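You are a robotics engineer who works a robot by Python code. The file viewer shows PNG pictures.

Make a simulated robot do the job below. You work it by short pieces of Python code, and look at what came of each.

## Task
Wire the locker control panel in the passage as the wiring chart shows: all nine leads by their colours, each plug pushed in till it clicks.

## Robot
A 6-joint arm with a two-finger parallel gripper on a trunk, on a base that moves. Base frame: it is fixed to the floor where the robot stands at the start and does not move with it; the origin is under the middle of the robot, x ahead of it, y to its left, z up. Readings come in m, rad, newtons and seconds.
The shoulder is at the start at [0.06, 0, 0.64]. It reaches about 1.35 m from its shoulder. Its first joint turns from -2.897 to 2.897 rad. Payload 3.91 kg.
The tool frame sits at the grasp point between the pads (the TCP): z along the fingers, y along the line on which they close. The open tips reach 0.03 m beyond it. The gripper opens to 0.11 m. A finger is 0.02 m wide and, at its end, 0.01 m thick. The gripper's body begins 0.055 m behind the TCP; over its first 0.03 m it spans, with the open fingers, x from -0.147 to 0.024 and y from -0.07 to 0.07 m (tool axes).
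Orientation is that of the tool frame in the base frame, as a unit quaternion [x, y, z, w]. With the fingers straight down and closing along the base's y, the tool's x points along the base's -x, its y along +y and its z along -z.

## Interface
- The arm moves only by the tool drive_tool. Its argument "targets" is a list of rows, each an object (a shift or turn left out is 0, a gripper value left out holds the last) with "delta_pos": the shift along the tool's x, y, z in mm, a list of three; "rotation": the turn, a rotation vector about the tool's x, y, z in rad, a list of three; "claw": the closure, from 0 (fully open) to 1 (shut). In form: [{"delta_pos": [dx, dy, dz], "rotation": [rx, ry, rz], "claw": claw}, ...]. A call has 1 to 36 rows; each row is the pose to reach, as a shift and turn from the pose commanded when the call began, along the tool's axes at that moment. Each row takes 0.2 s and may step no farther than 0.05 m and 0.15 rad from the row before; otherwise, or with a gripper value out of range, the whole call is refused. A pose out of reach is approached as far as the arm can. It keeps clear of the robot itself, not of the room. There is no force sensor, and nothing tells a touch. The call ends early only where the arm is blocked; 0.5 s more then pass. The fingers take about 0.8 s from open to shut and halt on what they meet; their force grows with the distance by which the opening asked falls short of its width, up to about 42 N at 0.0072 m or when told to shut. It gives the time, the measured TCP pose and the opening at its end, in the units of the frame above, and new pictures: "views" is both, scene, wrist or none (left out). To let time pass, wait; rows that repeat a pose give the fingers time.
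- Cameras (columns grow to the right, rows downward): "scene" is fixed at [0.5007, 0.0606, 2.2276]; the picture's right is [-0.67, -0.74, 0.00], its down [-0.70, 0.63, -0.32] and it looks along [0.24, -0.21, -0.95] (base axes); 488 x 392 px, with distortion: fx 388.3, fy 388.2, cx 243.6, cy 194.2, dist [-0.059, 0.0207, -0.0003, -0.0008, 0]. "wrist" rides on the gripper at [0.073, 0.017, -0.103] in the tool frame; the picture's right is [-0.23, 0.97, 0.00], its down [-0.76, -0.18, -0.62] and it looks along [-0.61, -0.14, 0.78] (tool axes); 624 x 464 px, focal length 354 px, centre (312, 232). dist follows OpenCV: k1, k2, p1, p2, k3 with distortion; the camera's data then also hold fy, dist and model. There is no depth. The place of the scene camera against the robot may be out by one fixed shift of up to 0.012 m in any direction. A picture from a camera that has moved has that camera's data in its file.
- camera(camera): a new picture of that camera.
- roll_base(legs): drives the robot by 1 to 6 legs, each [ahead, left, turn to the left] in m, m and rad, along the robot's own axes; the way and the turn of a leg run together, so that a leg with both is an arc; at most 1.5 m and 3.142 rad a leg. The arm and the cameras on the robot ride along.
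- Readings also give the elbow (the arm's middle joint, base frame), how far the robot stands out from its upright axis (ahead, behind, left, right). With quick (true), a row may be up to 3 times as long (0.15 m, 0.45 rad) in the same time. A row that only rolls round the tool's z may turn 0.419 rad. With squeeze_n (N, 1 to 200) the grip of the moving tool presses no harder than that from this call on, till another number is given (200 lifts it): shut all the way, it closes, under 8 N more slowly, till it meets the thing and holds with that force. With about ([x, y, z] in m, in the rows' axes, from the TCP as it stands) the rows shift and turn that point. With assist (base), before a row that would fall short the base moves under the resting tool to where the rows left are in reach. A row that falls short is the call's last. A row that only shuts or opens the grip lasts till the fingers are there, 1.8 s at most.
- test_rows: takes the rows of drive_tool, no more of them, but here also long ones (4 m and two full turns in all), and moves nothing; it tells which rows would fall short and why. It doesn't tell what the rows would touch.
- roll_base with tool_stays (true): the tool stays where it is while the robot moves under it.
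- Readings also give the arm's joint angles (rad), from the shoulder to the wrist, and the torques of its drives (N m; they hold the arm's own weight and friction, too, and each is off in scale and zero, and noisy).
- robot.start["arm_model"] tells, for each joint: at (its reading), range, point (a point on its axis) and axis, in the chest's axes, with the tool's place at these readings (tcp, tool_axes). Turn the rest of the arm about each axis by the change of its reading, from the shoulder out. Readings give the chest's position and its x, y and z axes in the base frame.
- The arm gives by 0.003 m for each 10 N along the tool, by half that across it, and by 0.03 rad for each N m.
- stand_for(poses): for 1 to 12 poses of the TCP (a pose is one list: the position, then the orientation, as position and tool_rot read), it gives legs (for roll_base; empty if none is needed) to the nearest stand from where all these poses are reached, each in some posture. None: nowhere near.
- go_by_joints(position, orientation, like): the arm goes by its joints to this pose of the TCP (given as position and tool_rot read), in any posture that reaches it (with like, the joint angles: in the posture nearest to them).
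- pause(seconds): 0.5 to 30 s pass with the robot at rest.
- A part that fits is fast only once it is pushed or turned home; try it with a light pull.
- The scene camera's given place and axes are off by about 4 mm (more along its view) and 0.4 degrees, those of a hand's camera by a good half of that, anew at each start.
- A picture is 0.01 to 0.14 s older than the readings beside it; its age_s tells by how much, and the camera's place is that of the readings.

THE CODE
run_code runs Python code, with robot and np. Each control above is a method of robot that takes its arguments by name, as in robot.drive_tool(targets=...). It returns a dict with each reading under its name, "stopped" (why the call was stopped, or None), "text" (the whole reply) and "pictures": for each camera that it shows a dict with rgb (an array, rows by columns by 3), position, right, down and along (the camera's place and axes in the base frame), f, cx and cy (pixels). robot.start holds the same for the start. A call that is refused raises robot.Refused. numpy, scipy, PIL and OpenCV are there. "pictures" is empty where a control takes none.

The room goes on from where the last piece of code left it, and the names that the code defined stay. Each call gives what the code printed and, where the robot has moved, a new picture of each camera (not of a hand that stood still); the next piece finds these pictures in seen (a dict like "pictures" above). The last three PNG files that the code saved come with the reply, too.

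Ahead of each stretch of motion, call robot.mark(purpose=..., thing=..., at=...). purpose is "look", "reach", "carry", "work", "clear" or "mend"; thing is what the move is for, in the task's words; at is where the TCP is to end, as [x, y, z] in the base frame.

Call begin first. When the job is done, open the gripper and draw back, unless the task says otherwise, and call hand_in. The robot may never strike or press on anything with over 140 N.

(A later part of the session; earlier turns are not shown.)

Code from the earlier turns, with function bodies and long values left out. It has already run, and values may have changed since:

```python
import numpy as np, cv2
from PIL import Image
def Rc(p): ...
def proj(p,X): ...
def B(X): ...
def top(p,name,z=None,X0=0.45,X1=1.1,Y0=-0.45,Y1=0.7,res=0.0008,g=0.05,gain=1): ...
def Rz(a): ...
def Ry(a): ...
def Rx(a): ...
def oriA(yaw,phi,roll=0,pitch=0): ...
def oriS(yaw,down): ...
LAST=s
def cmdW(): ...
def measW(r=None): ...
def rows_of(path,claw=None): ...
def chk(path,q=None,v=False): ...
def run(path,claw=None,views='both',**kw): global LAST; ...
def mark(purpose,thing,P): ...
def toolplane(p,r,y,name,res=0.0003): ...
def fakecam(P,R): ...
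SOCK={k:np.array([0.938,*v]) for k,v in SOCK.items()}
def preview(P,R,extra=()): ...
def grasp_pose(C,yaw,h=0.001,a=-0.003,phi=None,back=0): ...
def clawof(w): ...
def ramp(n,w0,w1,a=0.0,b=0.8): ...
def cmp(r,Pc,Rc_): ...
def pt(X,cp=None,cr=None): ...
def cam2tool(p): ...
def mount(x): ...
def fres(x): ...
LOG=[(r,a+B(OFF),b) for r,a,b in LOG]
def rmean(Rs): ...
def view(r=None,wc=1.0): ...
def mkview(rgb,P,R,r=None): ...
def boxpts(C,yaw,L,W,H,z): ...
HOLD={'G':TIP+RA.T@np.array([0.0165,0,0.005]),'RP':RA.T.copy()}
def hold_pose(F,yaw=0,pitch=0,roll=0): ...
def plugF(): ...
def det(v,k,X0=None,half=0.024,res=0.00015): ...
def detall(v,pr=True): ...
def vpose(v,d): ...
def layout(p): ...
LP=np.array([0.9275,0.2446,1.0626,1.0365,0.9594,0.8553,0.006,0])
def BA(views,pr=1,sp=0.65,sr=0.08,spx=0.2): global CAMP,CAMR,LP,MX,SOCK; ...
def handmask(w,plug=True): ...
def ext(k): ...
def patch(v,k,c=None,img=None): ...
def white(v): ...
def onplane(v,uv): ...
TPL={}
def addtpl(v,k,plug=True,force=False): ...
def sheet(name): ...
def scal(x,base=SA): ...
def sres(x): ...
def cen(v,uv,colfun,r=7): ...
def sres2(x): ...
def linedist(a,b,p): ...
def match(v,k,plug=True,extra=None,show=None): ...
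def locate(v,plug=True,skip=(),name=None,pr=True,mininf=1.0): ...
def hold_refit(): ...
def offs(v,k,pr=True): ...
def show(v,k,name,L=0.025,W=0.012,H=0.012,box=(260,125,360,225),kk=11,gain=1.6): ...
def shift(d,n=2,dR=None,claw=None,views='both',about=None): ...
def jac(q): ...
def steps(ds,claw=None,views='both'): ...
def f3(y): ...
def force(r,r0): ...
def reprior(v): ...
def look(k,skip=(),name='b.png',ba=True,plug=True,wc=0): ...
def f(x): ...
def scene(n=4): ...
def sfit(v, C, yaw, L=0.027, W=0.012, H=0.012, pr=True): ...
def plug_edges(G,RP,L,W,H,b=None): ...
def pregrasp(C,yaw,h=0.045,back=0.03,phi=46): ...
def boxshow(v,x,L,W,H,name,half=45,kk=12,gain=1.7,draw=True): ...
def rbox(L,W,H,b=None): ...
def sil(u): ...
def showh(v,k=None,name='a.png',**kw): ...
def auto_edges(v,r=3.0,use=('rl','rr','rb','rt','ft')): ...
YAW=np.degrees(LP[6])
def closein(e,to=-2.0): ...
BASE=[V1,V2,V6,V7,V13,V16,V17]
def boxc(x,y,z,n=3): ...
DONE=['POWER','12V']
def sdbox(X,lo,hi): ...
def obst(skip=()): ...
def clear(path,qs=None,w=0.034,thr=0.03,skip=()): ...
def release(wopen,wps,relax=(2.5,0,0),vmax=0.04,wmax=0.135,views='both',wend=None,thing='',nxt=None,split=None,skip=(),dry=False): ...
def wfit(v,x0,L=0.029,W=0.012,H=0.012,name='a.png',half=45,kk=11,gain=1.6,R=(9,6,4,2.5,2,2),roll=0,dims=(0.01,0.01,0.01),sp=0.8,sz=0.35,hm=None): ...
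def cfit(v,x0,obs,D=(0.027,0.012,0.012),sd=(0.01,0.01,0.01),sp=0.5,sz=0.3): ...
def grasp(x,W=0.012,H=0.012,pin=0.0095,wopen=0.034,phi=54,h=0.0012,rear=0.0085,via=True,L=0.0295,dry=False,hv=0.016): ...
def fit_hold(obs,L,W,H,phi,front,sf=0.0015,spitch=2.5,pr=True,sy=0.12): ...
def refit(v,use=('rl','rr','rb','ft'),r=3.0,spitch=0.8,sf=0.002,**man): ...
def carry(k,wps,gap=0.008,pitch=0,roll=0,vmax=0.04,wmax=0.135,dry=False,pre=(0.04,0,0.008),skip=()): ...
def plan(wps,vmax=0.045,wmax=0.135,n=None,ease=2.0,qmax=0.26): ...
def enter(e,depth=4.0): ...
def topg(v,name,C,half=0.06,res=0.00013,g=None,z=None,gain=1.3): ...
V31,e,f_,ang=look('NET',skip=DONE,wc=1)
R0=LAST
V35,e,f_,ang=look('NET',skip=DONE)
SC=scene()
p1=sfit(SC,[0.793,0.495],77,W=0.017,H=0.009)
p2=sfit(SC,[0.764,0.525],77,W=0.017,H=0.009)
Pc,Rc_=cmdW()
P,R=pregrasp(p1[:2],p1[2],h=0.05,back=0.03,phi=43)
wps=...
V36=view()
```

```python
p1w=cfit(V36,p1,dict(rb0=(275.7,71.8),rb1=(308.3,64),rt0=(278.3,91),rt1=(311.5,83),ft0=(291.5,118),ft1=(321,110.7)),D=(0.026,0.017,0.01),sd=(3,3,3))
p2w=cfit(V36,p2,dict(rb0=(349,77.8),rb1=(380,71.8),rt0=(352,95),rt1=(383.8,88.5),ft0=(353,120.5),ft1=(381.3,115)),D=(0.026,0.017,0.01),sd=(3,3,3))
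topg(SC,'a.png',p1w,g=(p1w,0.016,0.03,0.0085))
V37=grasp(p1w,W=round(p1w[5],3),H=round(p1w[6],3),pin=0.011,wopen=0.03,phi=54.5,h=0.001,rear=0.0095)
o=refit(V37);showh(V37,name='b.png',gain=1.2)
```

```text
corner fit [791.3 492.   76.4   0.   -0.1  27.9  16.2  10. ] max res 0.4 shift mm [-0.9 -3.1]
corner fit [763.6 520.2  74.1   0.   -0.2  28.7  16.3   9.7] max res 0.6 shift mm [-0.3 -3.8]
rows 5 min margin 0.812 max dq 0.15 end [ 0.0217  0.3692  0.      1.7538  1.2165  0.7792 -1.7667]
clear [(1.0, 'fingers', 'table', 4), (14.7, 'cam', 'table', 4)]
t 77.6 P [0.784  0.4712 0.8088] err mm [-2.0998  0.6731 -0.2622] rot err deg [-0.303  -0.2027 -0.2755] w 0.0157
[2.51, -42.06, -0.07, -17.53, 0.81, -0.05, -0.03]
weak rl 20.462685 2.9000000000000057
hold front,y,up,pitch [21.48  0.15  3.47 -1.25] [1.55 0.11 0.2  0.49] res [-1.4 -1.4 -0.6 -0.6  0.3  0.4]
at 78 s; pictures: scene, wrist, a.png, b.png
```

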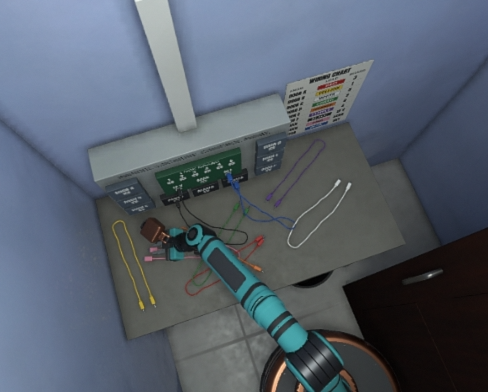

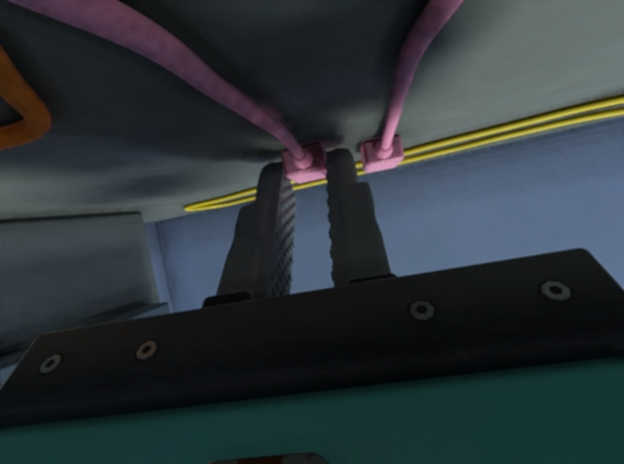

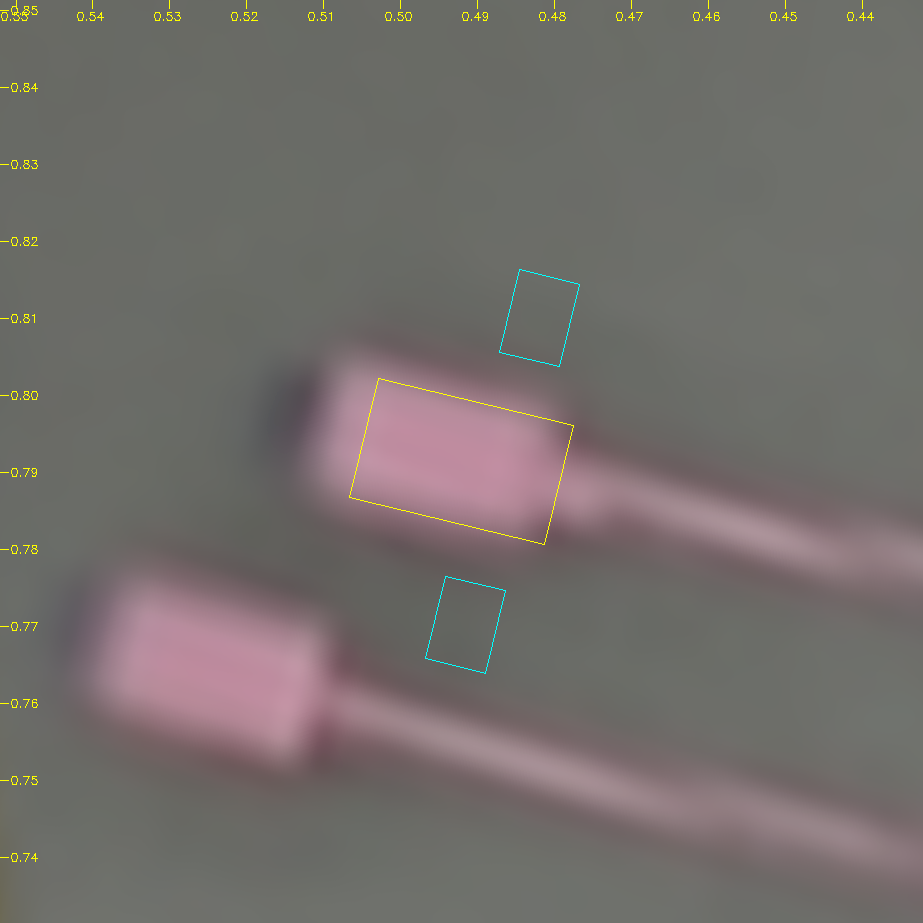

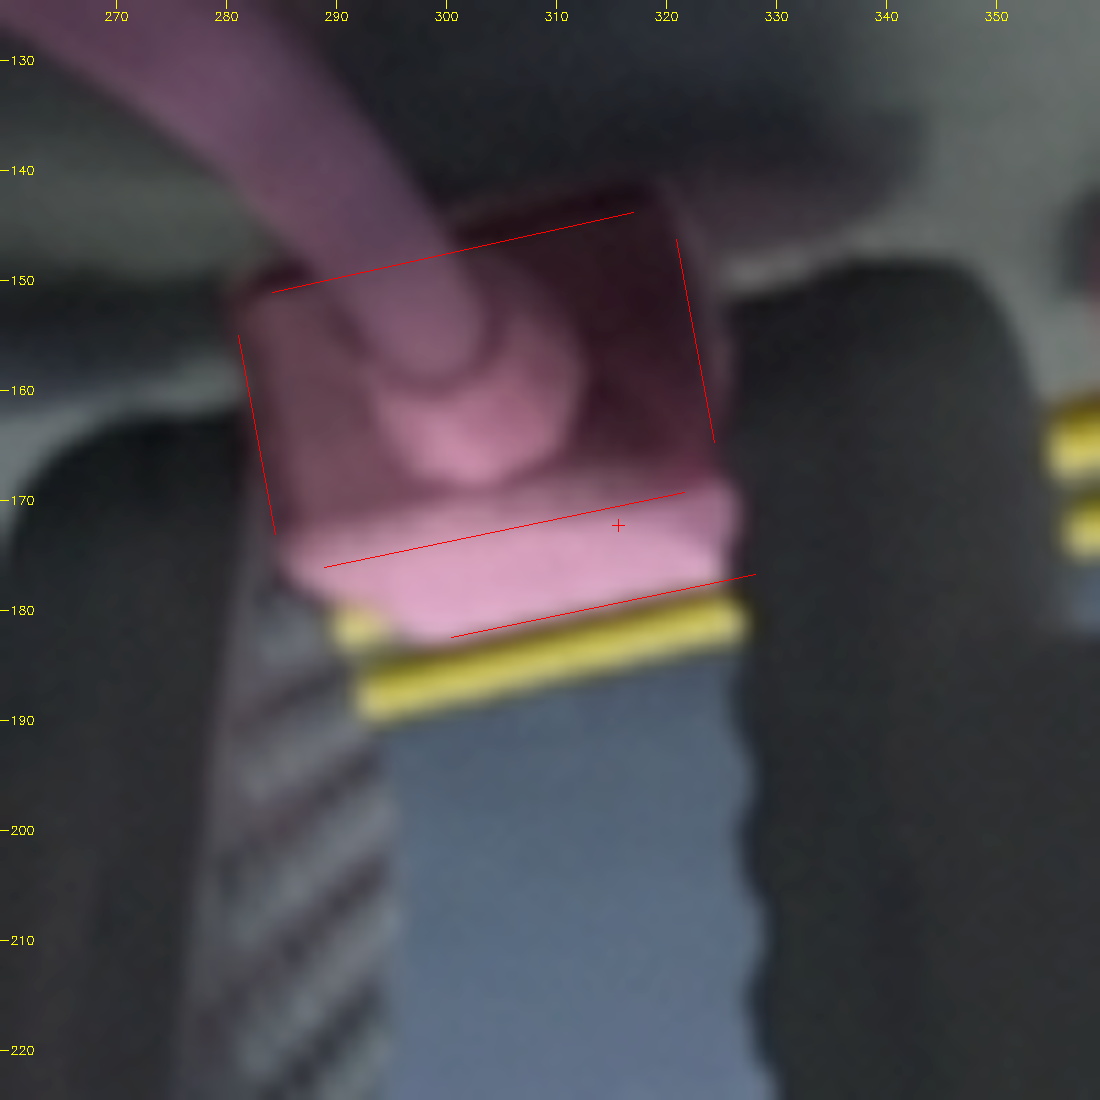

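```python
refit(V37,use=('ft',),rb=[(304,144.8),(316,141.5)],rl=[(280.6,155)],rr=[(321.3,147)])
F0=plugF();AIM=np.array([0.2,0.4])
wps=[hold_pose(F0+[-0.003,-0.008,0.055],75,2),hold_pose([0.785,0.39,0.935],45,11),hold_pose([0.815,0.27,0.915],5,9)]
mark('carry','pink lead, first plug to READER',hold_pose(SOCK['READER'],YAW)[0])
r=carry('READER',wps,gap=0.009)
VIEWS=BASE.copy()
V38,e,f_,ang=look('READER',skip=DONE,wc=1);showh(V38,'READER',gain=1.2)
SC=scene();top(SC,'c.png',X0=0.5,X1=0.98,Y0=-0.1,Y1=0.67,res=0.0006,gain=1.4)
```

```text
hold front,y,up,pitch [19.84  0.08  3.66 -2.13] [1.15 0.11 0.17 0.47] res [ 0.6  0.6 -0.6 -1.5 -0.6 -0.9]
rows 17 min margin 0.684 max dq 0.26 end [ 0.0873  0.2246  0.      1.8088 -0.8643  0.3307  1.0343]
clear [(-0.3, 'gopro', 'board', 17), (7.4, 'fingers', 'board', 17), (8.0, 'fingers', 'table', 0)]
Traceback (most recent call last):
  File "code72", line 6, in <module>
    r=carry('READER',wps,gap=0.009)
  File "code57", line 20, in carry
    assert c[0][0]>0.5 and min(lim(q) for q in qs)>0.01
           ^^^^^^^^^^^^^^^^^^^^^^^^^^^^^^^^^^^^^^^^^^^^
AssertionError
at 78 s; pictures: none, as the robot has not moved
```

```python
HOLD.update(H=0.0107,W=0.0165,L=0.0315,front=0.021)
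refit(V37,use=('ft',),spitch=0.6,rb=[(304,144.8),(316,141.5)],rl=[(280.6,155)],rr=[(321.3,147)])
F0=plugF()
wps=[hold_pose(F0+[-0.003,-0.008,0.055],75,2),hold_pose([0.785,0.39,0.935],45,11),hold_pose([0.815,0.27,0.915],5,9)]
r=carry('READER',wps,gap=0.009,pitch=-0.8)
VIEWS=BASE.copy()
V38,e,f_,ang=look('READER',skip=DONE,wc=1);showh(V38,'READER',gain=1.2)
SC=scene();top(SC,'c.png',X0=0.5,X1=0.98,Y0=-0.1,Y1=0.67,res=0.0006,gain=1.4)
```

```text
hold front,y,up,pitch [22.69  0.05  2.99 -0.6 ] [1.13 0.11 0.17 0.4 ] res [ 0.3  0.3 -0.  -0.9 -1.1  0.1]
rows 17 min margin 0.663 max dq 0.26 end [ 0.0833  0.2165  0.      1.8347 -1.0297  0.3053  1.1983]
clear [(9.6, 'fingers', 'table', 0), (9.6, 'gopro', 'board', 17), (10.8, 'fingers', 'board', 17)]
t 81.5 P [0.8646 0.2443 0.8773] err mm [-1.278  -0.1373 -1.1417] rot err deg [ 0.0938 -0.1402 -0.3144] w 0.0157
READER tpl [0.   0.77 0.93] inf 6.5 bad 0.05 
layout [ 927.3  244.7 1062.7 1036.7  959.6  855.6    6.8   -0.3] sd [0.8 0.3 0.3 0.3 0.3 0.3 1.5 0.6]
mount [ 0.92  1.61  1.42  0.05 -0.1   0.14  0.87] [0.41 0.27 0.69 0.07 0.07 0.06 0.23] chi2 45 93
[-0.12 -0.56 -0.85 -0.    0.01 -0.01] {'READER': (-0.0, -0.0)}
tau [1.64, -35.53, -0.02, -19.14, -0.21, -0.71, -0.04]
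READER tip mm [-9.65 -0.22 -1.29] front mm [-20.64  -0.18  -1.46] yaw,pitch,roll [-0.21 -0.88  0.17] pose-cmd [-0.62 -0.27 -1.91]
at 82 s; pictures: scene, wrist, b.png, a.png, c.png
```

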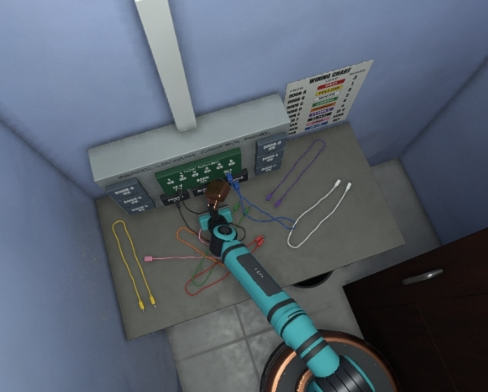

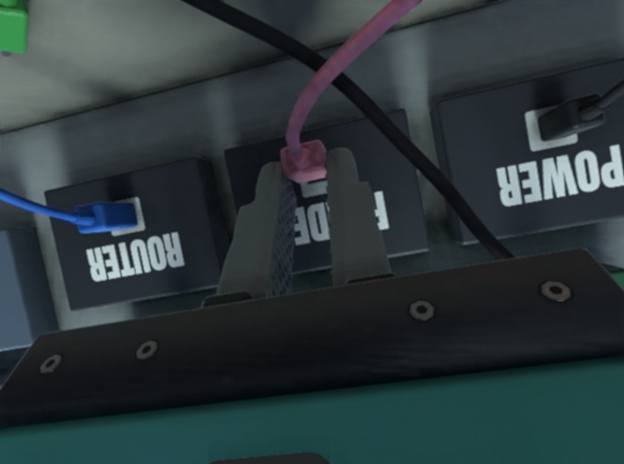

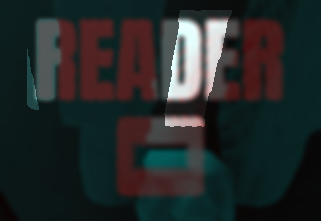

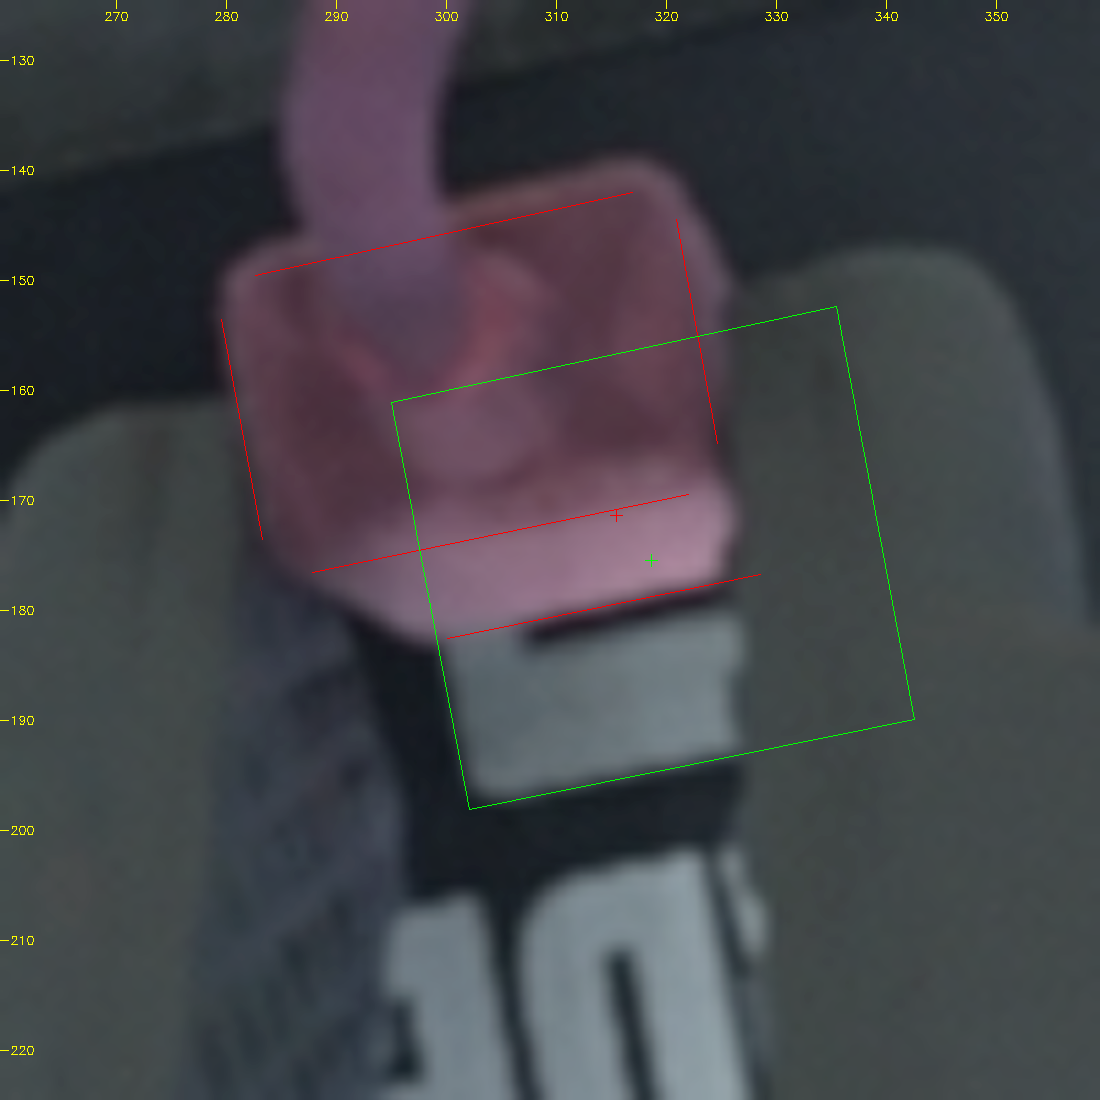

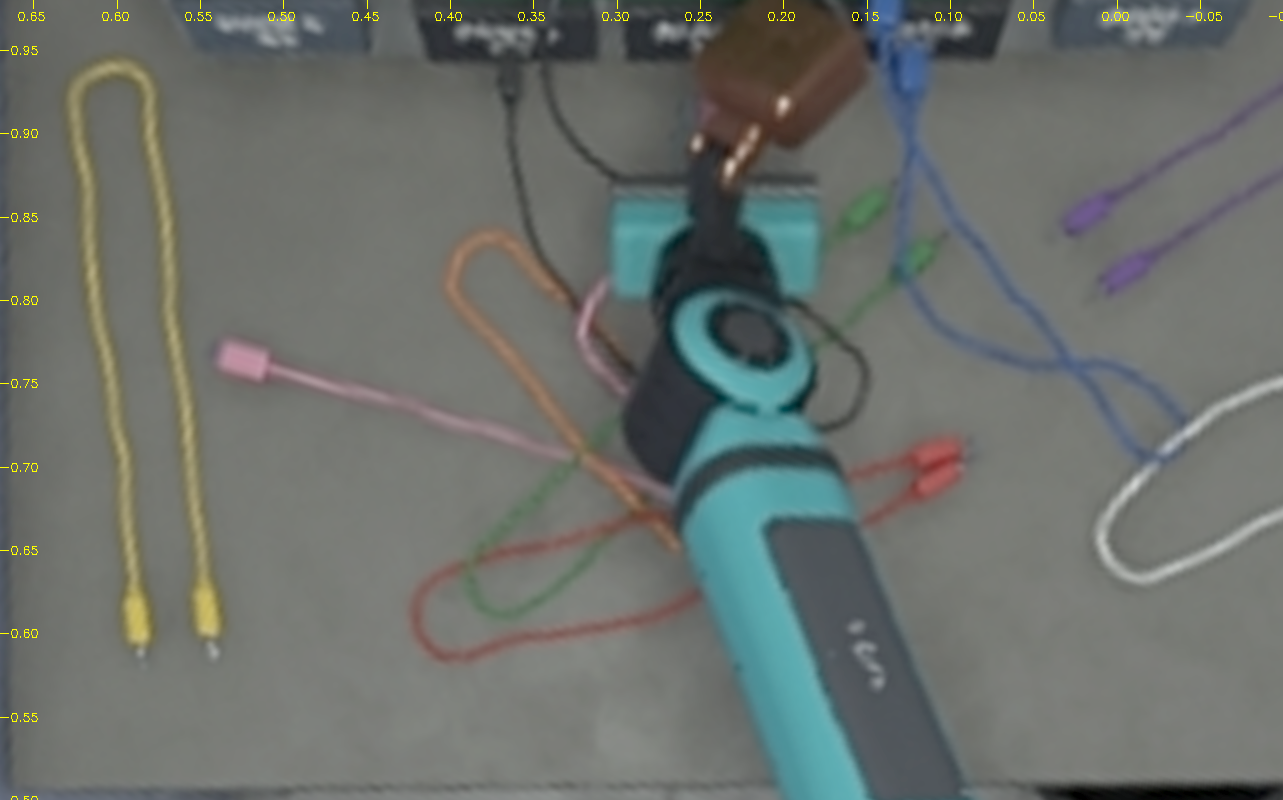

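```python
PW={'POWER':(.012,.012),'12V':(.012,.012),'ROUTER':(.015,.013),'NET':(.015,.013),'READER':(.016,.0105),'SCAN':(.016,.0105)}
def plugmask(v):
    m=np.zeros((464,624),np.uint8)
    for k in DONE:
        w,h=PW.get(k,(.0105,.0105));X=SOCK[k]+boxc((-0.031,0),(-w/2-.001,w/2+.001),(-h/2-.001,h/2+.001),2)
        c=(B(X)-v['position'])@Rc(v)
        if c[:,2].min()<0.03: continue
        cv2.fillConvexPoly(m,cv2.convexHull(np.round(proj(v,B(X))).astype(np.int32)),1)
    return cv2.dilate(m,np.ones((3,3),np.uint8))
def locate(v,plug=True,skip=(),name=None,pr=True,mininf=1.0):
    v['obs']={};sh=[];ex=plugmask(v);txt=[]
    for k in SOCK:
        c=(B(SOCK[k])-v['position'])@Rc(v)
        if c[2]<0.05: continue
        d=None if k in DONE else det(v,k)
        if d is not None and np.linalg.norm(d['Q']-SOCK[k])<0.006:
            v['obs'][k]=d['uv'];txt.append('%s det %s'%(k,np.round(1e3*(d['Q']-SOCK[k])[1:],1)));continue
        if k in TPL:
            d=match(v,k,plug,extra=ex,show=sh)
            if d is not None:
                ok=d['inf']>mininf and d['bad']<0.3 and d['d']<5e-5 and np.linalg.norm(d['Q']-SOCK[k])<0.004
                txt.append('%s tpl %s inf %.0f bad %.2f%s'%(k,np.round(1e3*(d['Q']-SOCK[k])[1:],1),d['inf'],d['bad'],'' if ok else ' REJ'))
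                if ok: v['obs'][k]=d['uv']
    if pr: print('; '.join(txt))
    if name and sh: Image.fromarray(np.hstack(sh).astype(np.uint8)).save(name)
VIEWS=BASE.copy()
V38,e,f_,ang=look('READER',wc=1,name=None)
def seatshow(v,ks,name,half=0.036,kk=9):
    ims=[]
    for k in ks:
        w,h=PW.get(k,(.0105,.0105));u=proj(v,B(SOCK[k]-[0.01,0,0]));hh=45
        x0,y0=int(np.clip(u[0]-hh,0,624-2*hh)),int(np.clip(u[1]-hh,0,464-2*hh))
        c=cv2.resize(v['rgb'][y0:y0+2*hh,x0:x0+2*hh],None,fx=kk,fy=kk,interpolation=cv2.INTER_CUBIC);c=(255*(c/255.)**(1/1.6)).astype(np.uint8)
        Lk=0.028 if k in('READER','SCAN') else 0.026
        X=SOCK[k]+(rbox(Lk,w,h)+[-Lk/2,0,0])@Rz(np.degrees(LP[6])).T
        cv2.polylines(c,[np.round((sil(proj(v,B(X)))[0]-[x0,y0]+.5)*kk).astype(np.int32)],True,(255,255,0),1)
        cv2.putText(c,k+' px/mm %.2f'%np.linalg.norm(proj(v,B(SOCK[k]))-proj(v,B(SOCK[k]-[0.001,0,0]))),(5,15),0,0.5,(255,255,0));ims.append(c)
    Image.fromarray(np.hstack(ims)).save(name)
seatshow(V38,['ROUTER','POWER'],'a.png')
```

```text
POWER tpl [0.4 0.8] inf 15 bad 0.01; READER tpl [0.6 0.9] inf 7 bad 0.05; ROUTER tpl [0.6 0.9] inf 32 bad 0.03
layout [ 927.3  244.7 1062.7 1036.6  959.6  855.6    6.7   -0.2] sd [0.8 0.3 0.3 0.3 0.3 0.3 1.4 0.6]
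mount [ 0.91  1.6   1.41  0.05 -0.09  0.14  0.87] [0.41 0.27 0.69 0.07 0.07 0.06 0.23] chi2 46 97
[-0.22 -0.54 -0.83  0.01  0.01  0.02] {'POWER': (0.0, 0.0), 'READER': (-0.1, -0.1), 'ROUTER': (0.0, 0.0)}
tau [1.64, -35.53, -0.02, -19.14, -0.21, -0.71, -0.04]
READER tip mm [-9.76 -0.17 -1.26] front mm [-20.76  -0.13  -1.43] yaw,pitch,roll [-0.18 -0.88  0.18] pose-cmd [-0.72 -0.24 -1.89]
at 82 s; pictures: a.png
```

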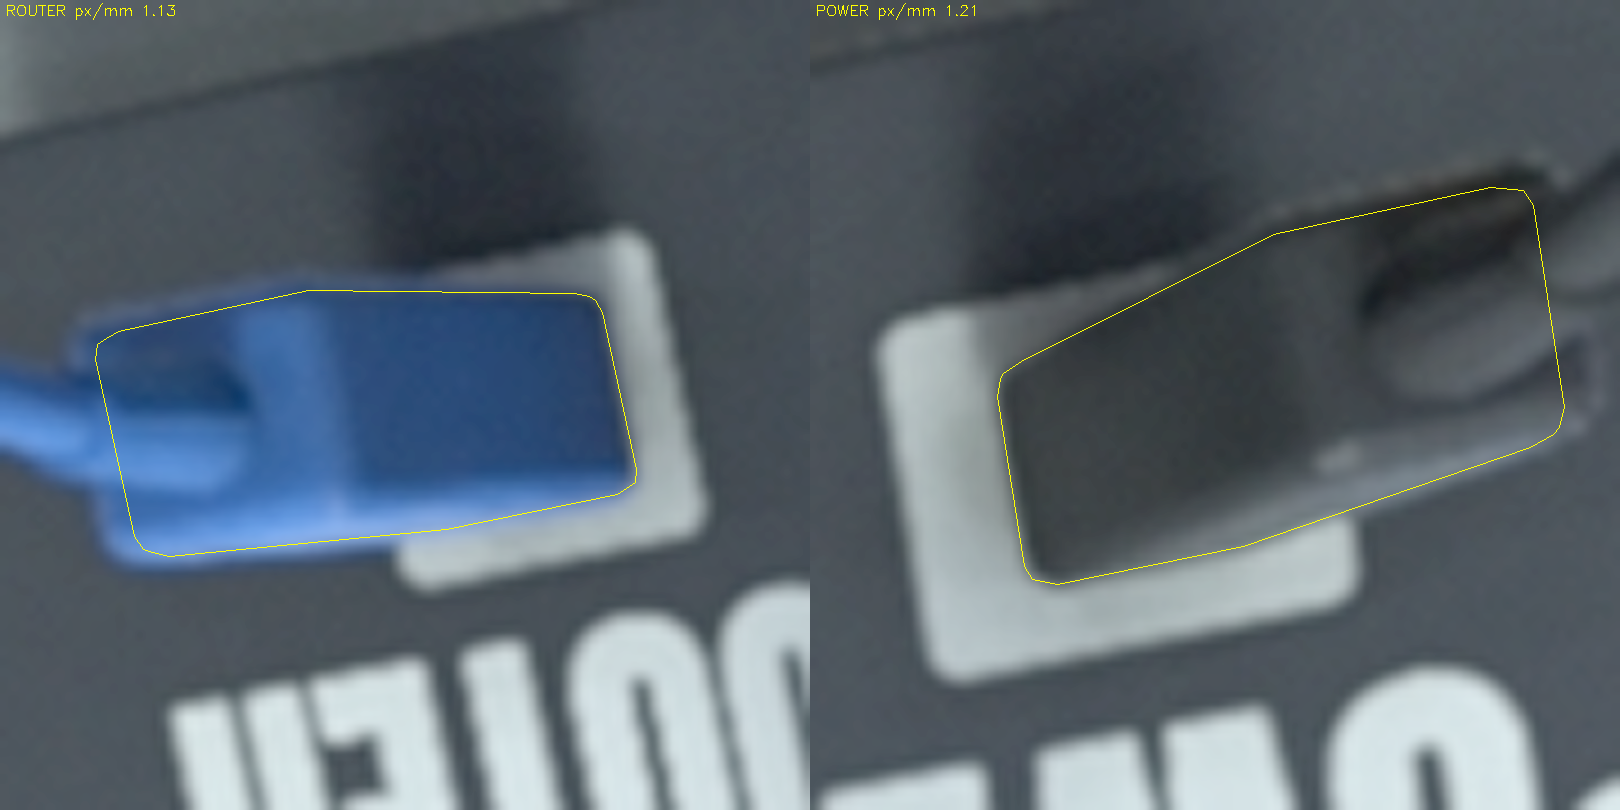

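```python
AIM=np.array([0.2,0.6]);R0=LAST
mark('work','pink lead, plug into READER',hold_pose(SOCK['READER'],YAW)[0])
enter(e,5.5)
V39,e,f_,ang=look('READER',name=None);print(force(LAST,R0));showh(V39,'READER',gain=1.2)
```

```text
cmd [15.26  0.37  1.86]
t 83.4 P [0.8808 0.2448 0.8803] err mm [-0.2988 -0.0727  0.0003] rot err deg [ 0.1403  0.1315 -0.2636] w 0.0157
POWER tpl [-0.1 -0.6] inf 12 bad 0.02; READER tpl [ 0.  -0.5] inf 4 bad 0.22; ROUTER tpl [-0.2 -0.4] inf 31 bad 0.03
layout [ 927.3  244.7 1062.6 1036.6  959.5  855.5    6.6   -0.2] sd [0.8 0.3 0.3 0.3 0.3 0.3 1.4 0.6]
mount [ 0.9   1.57  1.41  0.04 -0.09  0.15  0.87] [0.41 0.27 0.69 0.07 0.07 0.06 0.23] chi2 47 103
[ 0.03 -0.01  0.4   0.04 -0.    0.03] {'POWER': (0.0, 0.0), 'READER': (-0.1, -0.0), 'ROUTER': (0.1, -0.0)}
tau [0.29, -36.43, 0.63, -18.74, -0.1, -0.93, -0.16]
READER tip mm [5.22 0.9  2.32] front mm [-5.78  0.95  2.18] yaw,pitch,roll [-0.22 -0.71  0.17] pose-cmd [-0.93  0.51 -0.09]
[ 2.3617 -1.1875 -0.4283]
at 83 s; pictures: scene, wrist, a.png
```

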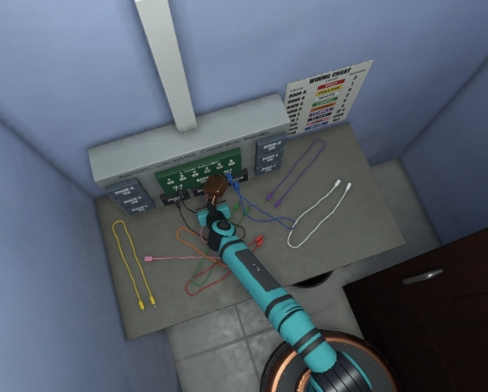

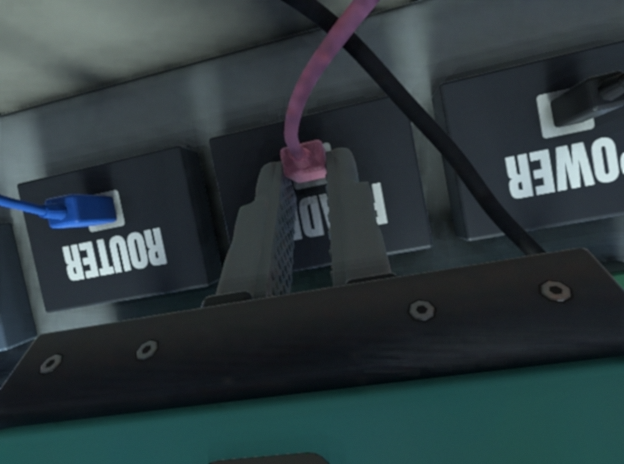

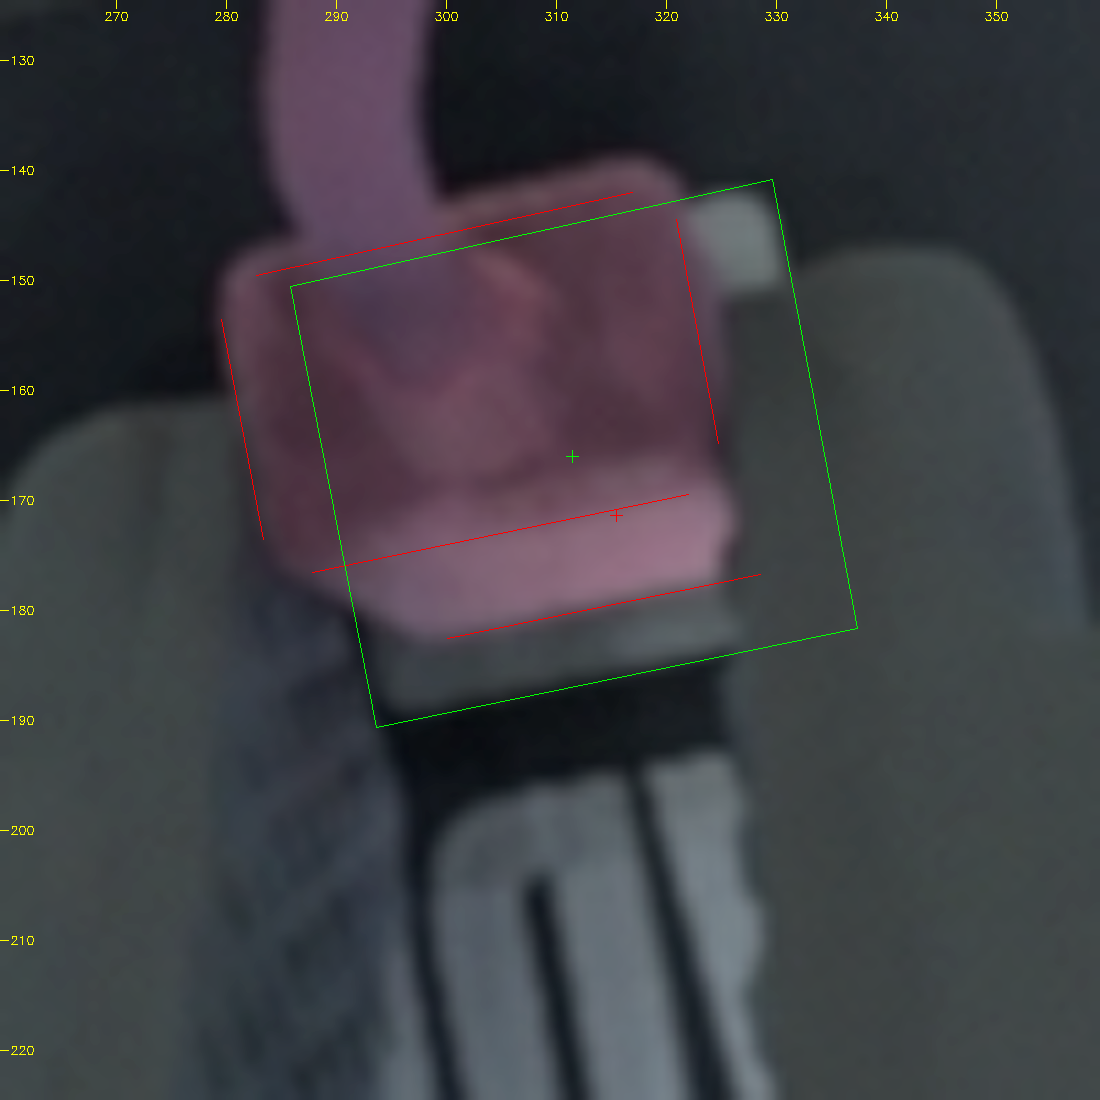

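```python
steps([(0.3,-0.5,-1.1),(0.5,-0.7,-1.8)])
V40,e,f_,ang=look('READER',name=None);print(force(LAST,R0))
```

```text
t 83.9 P [0.8796 0.2439 0.8794] err mm [-2.0186 -0.342   0.9003] rot err deg [ 0.1099  0.021  -0.1532] w 0.0157
POWER tpl [-0.1 -0.6] inf 13 bad 0.02; READER tpl [-0.2 -0.5] inf 4 bad 0.18; ROUTER tpl [-0.3 -0.5] inf 32 bad 0.03
layout [ 927.3  244.7 1062.5 1036.5  959.5  855.5    6.6   -0.2] sd [0.8 0.3 0.3 0.3 0.3 0.3 1.4 0.6]
mount [ 0.88  1.57  1.4   0.03 -0.08  0.15  0.87] [0.41 0.27 0.69 0.07 0.07 0.06 0.23] chi2 48 109
[ 0.19  0.15  0.47  0.02 -0.01 -0.  ] {'POWER': (0.0, 0.1), 'READER': (0.0, -0.1), 'ROUTER': (0.0, 0.0)}
tau [1.6, -35.52, 1.1, -20.08, -0.03, -0.99, -0.09]
READER tip mm [5.49 0.84 1.69] front mm [-5.5   0.88  1.53] yaw,pitch,roll [-0.16 -0.83  0.13] pose-cmd [-1.22  1.09  0.91]
[-0.8742 -0.7569 -0.2409]
at 84 s; pictures: scene, wrist
```

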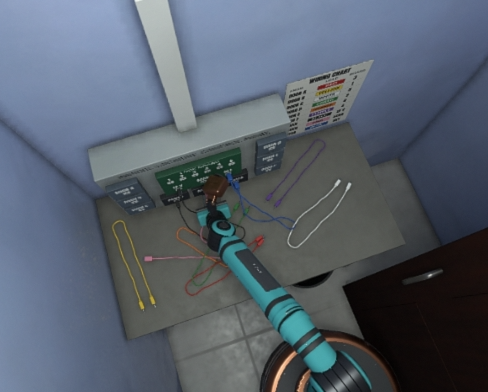

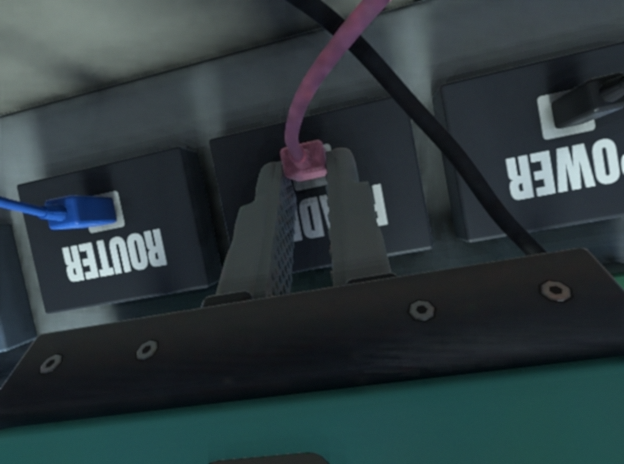

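```python
steps([(0.3,-0.5,-1.0),(1.5,-0.5,-1.0),(3.2,-0.5,-1.0),(5,-0.5,-1.0)])
V41,e,f_,ang=look('READER',name=None);print(force(LAST,R0));showh(V41,'READER',gain=1.2)
```

```text
t 85.1 P [0.8826 0.2446 0.879 ] err mm [-4.0719  0.8652  1.5003] rot err deg [ 0.1099  0.021  -0.1532] w 0.0157
POWER tpl [ 0.6 -0.3] inf 13 bad 0.02; READER tpl [ 0.4 -0.3] inf 4 bad 0.23; ROUTER tpl [ 0.1 -0.3] inf 32 bad 0.03
layout [ 927.3  244.8 1062.5 1036.5  959.4  855.4    6.7   -0.2] sd [0.8 0.3 0.3 0.3 0.3 0.3 1.4 0.6]
mount [ 0.88  1.56  1.4   0.03 -0.08  0.15  0.87] [0.41 0.27 0.69 0.07 0.07 0.06 0.23] chi2 49 115
[ 0.33 -0.39  0.23  0.01 -0.    0.  ] {'POWER': (0.0, 0.0), 'READER': (-0.0, -0.0), 'ROUTER': (0.0, 0.0)}
tau [2.63, -31.46, 0.43, -20.51, -0.76, -0.93, 0.17]
READER tip mm [8.41 0.23 1.63] front mm [-2.58  0.25  1.48] yaw,pitch,roll [-0.15 -0.82  0.13] pose-cmd [-3.32  0.98  1.84]
[-9.536  -0.1553  2.0163]
at 85 s; pictures: scene, wrist, a.png
```

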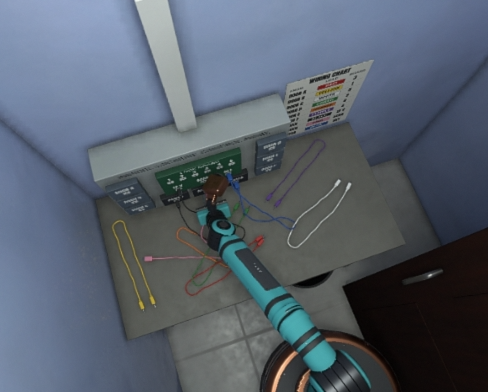

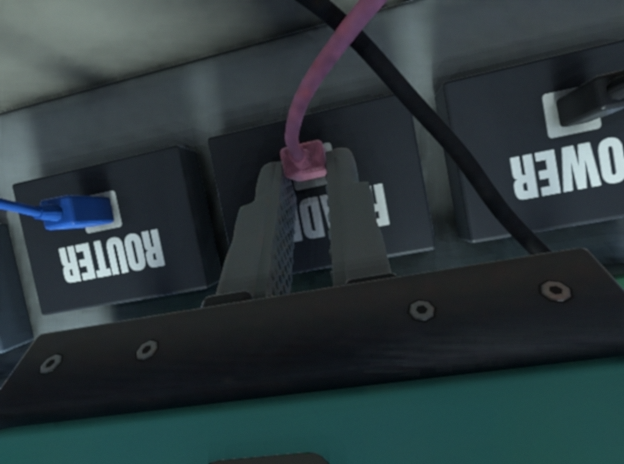

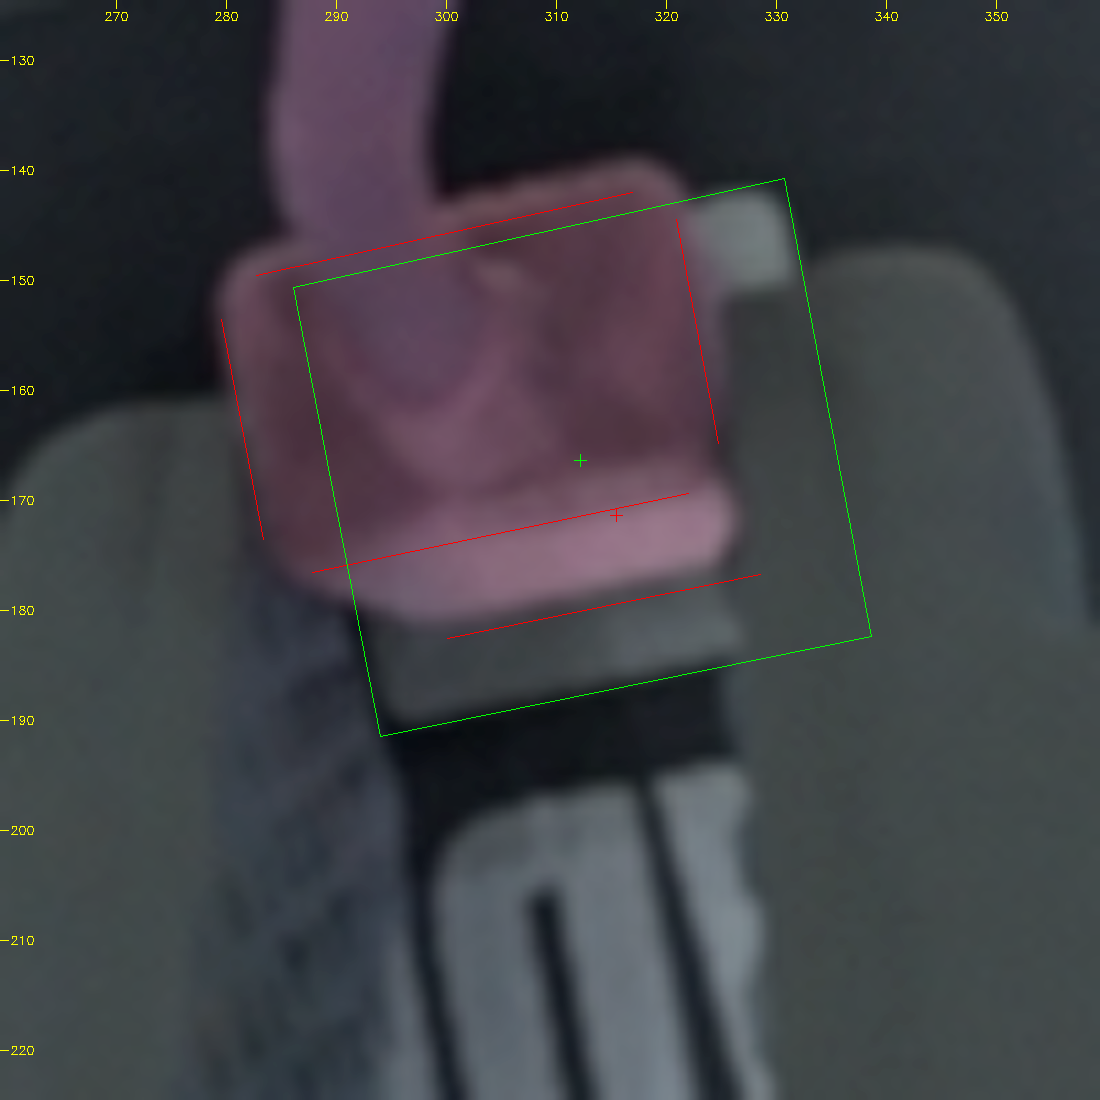

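```python
def lag(v): 
    P,R=vpose(v,v['d']);return 1e3*((P-cmdW()[0])@Rz(np.degrees(LP[6])))
def press(k,f_,seat=2.3,over=7.5,lat=(0,0),v=None):
    # from the present state go to 'over' mm of compression beyond the expected seat
    l=lag(VIEWS[-1])[0]+0.8
    d=seat-f_[0]*1e3+over+l;n=int(np.ceil(d/2.7));print('press',round(d,1))
    steps([(d*(i+1)/n,lat[0],lat[1]) for i in range(n)])
    v,e,f_,ang=look(k,name=None);print('F',np.round(force(LAST,R0),1));return v,e,f_
def pull(k,want=3.3):
    d=lag(VIEWS[-1])[0]-want-0.5;print('pull',round(d,1))
    steps([(d*a,0,0) for a in(0.33,0.66,0.9,1)])
    v,e,f_,ang=look(k,name=None);print('F',np.round(force(LAST,R0),1));return v,e,f_
v,e,f1=press('READER',f_)
if f1[0]>0.0005: v,e,f2=pull('READER')
SC=scene();top(SC,'c.png',X0=0.5,X1=0.98,Y0=-0.1,Y1=0.67,res=0.0006,gain=1.4)
```

```text
press 9.9
t 86.2 P [0.8887 0.2438 0.8797] err mm [-7.8023 -0.0165  2.2003] rot err deg [-0.0175  0.6221 -0.1653] w 0.0157
POWER tpl [-0.8 -0.2] inf 12 bad 0.02; READER tpl [-0.6  0.1] inf 3 bad 0.29; ROUTER tpl [-0.8  0.2] inf 31 bad 0.02
layout [ 927.3  244.7 1062.5 1036.5  959.4  855.4    6.5   -0.2] sd [0.8 0.2 0.3 0.3 0.3 0.3 1.4 0.6]
mount [ 0.87  1.55  1.4   0.02 -0.08  0.15  0.87] [0.41 0.27 0.69 0.07 0.07 0.06 0.23] chi2 53 121
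[-0.06  0.53 -0.02  0.08  0.    0.06] {'POWER': (0.1, 0.1), 'READER': (-0.1, -0.1), 'ROUTER': (0.1, -0.0)}
tau [5.22, -28.17, 0.35, -23.57, -0.67, -2.18, -0.07]
READER tip mm [13.51  0.18  1.52] front mm [2.51 0.2  1.47] yaw,pitch,roll [-0.13 -0.26  0.07] pose-cmd [-7.87  0.86  2.22]
F [-20.7  -1.6   3.5]
pull -11.7
t 87.3 P [0.8876 0.2447 0.8785] err mm [2.7905 1.011  1.0003] rot err deg [ 0.1182 -0.7628 -0.103 ] w 0.0157
POWER tpl [ 0.3 -0.3] inf 12 bad 0.02; READER tpl [-0.1 -0.2] inf 3 bad 0.28; ROUTER tpl [-0.5 -0.3] inf 34 bad 0.03
layout [ 927.3  244.7 1062.5 1036.5  959.4  855.4    6.5   -0.2] sd [0.8 0.2 0.3 0.3 0.3 0.3 1.4 0.6]
mount [ 0.86  1.55  1.41  0.02 -0.08  0.15  0.87] [0.41 0.26 0.69 0.07 0.07 0.06 0.23] chi2 54 127
[ 0.5   0.01  0.2   0.01 -0.    0.02] {'POWER': (0.0, 0.0), 'READER': (-0.0, -0.1), 'ROUTER': (0.0, 0.0)}
tau [1.74, -35.98, 0.21, -13.68, 0.47, 0.5, -0.21]
READER tip mm [13.56  0.16  1.56] front mm [2.56 0.17 1.27] yaw,pitch,roll [-0.07 -1.49  0.15] pose-cmd [3.34 0.84 1.12]
F [11.2  2.3  2.5]
at 87 s; pictures: scene, wrist, c.png
```

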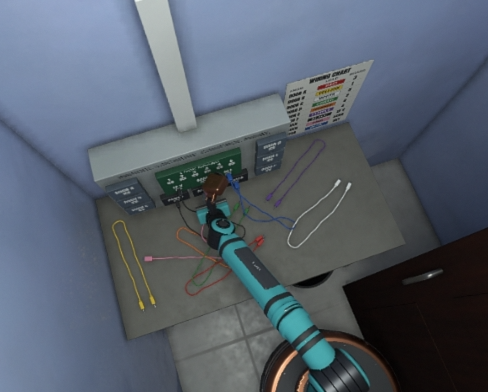

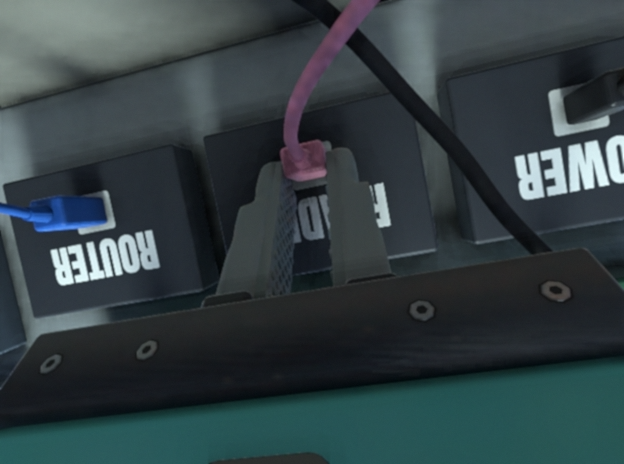

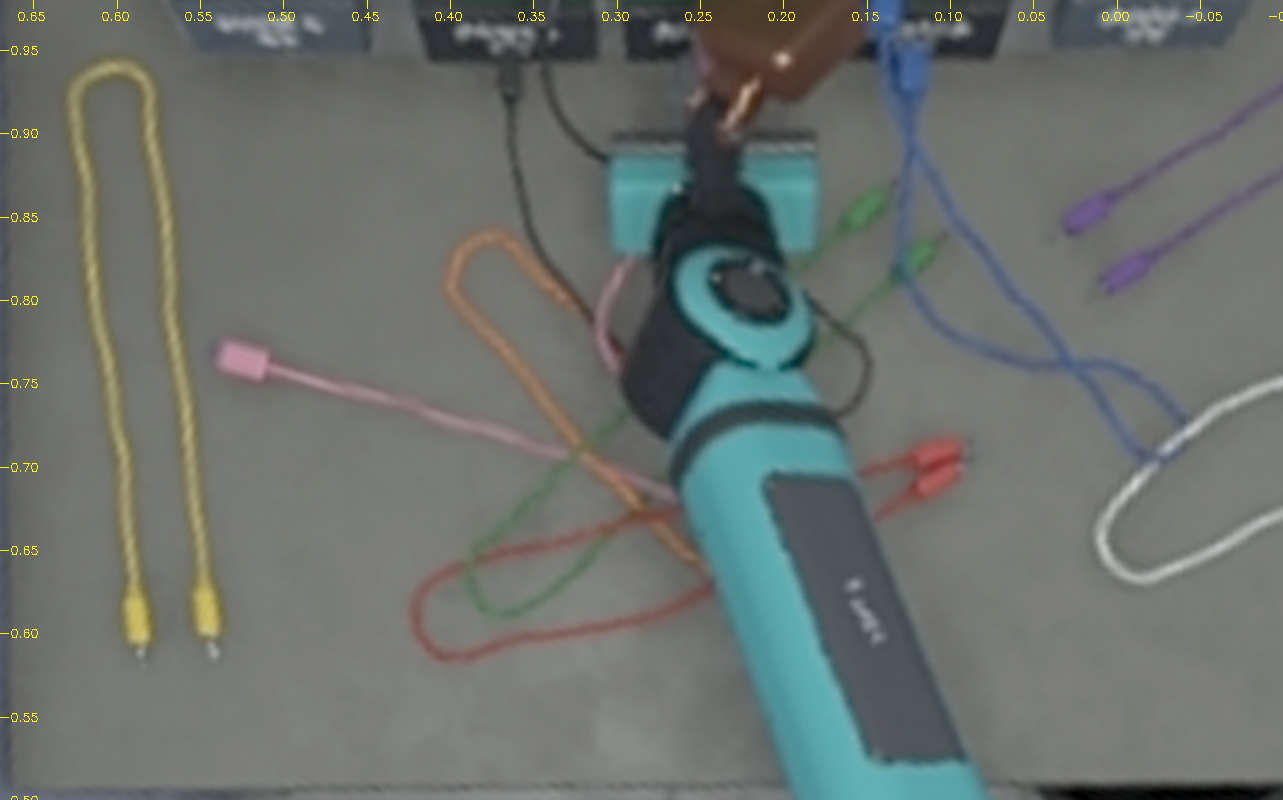

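```python
DONE.append('READER');BASE.append(V38)
p2n=sfit(SC,p2[:2],p2[2],W=0.017,H=0.009);print(p2n-p2)
def grasp_wps(x,phi=54,h=0.0012,rear=0.0085,hv=0.018):
    a=-0.013+rear
    return [pregrasp(x[:2],x[2],h=0.055,back=0.025,phi=47),grasp_pose(x[:2],x[2],h=hv,a=a,back=0.004,phi=phi-1.5),grasp_pose(x[:2],x[2],h=h,a=a,phi=phi)]
Pc,Rc_=cmdW()
g=grasp_wps(p2w,phi=54,h=0.001,rear=0.0095)
wps=[(Pc+[-0.04,0,0.028],oriA(0,54)),(np.array([0.78,0.33,0.965]),oriA(32,44)),g[0],g[1]]
mark('reach','pink lead, second plug',g[2][0])
r=release(0.032,wps,relax=(3.2,0,0.8),skip=['READER'],views='wrist')
V42=view();boxshow(V42,p2w,0.028,0.016,0.01,'a.png',half=55,kk=10,gain=1.1);print(cmp(*LOG[-1]))
```

```text
scene fit [ 0.764  0.524 73.895]
[ 0.0001 -0.     -0.1161]
rows 18 min margin 0.721 max dq 0.26 end [-0.0359  0.3234  0.      1.7749  1.1562  0.7069 -1.6494]
clear [(7.5, 'gopro', 'board', 0), (8.5, 'fingers', 'board', 0), (18.0, 'fingers', 'table', 17), (29.9, 'body', 'plug NET', 0)]
t 91.5 P [0.7577 0.4965 0.8273] err mm [0.9763 0.5393 0.6036] rot err deg [-0.132  -0.004  -0.0501] w 0.0318
[ 0.9763  0.5393  0.6036 -0.132  -0.004  -0.0501  1.9902  1.5465 -0.8497 -0.1112  0.0369  0.0286 -0.3761 -0.7532  2.5014 -0.0269 -0.1073  0.0682]
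at 91 s; pictures: scene, wrist, a.png
```

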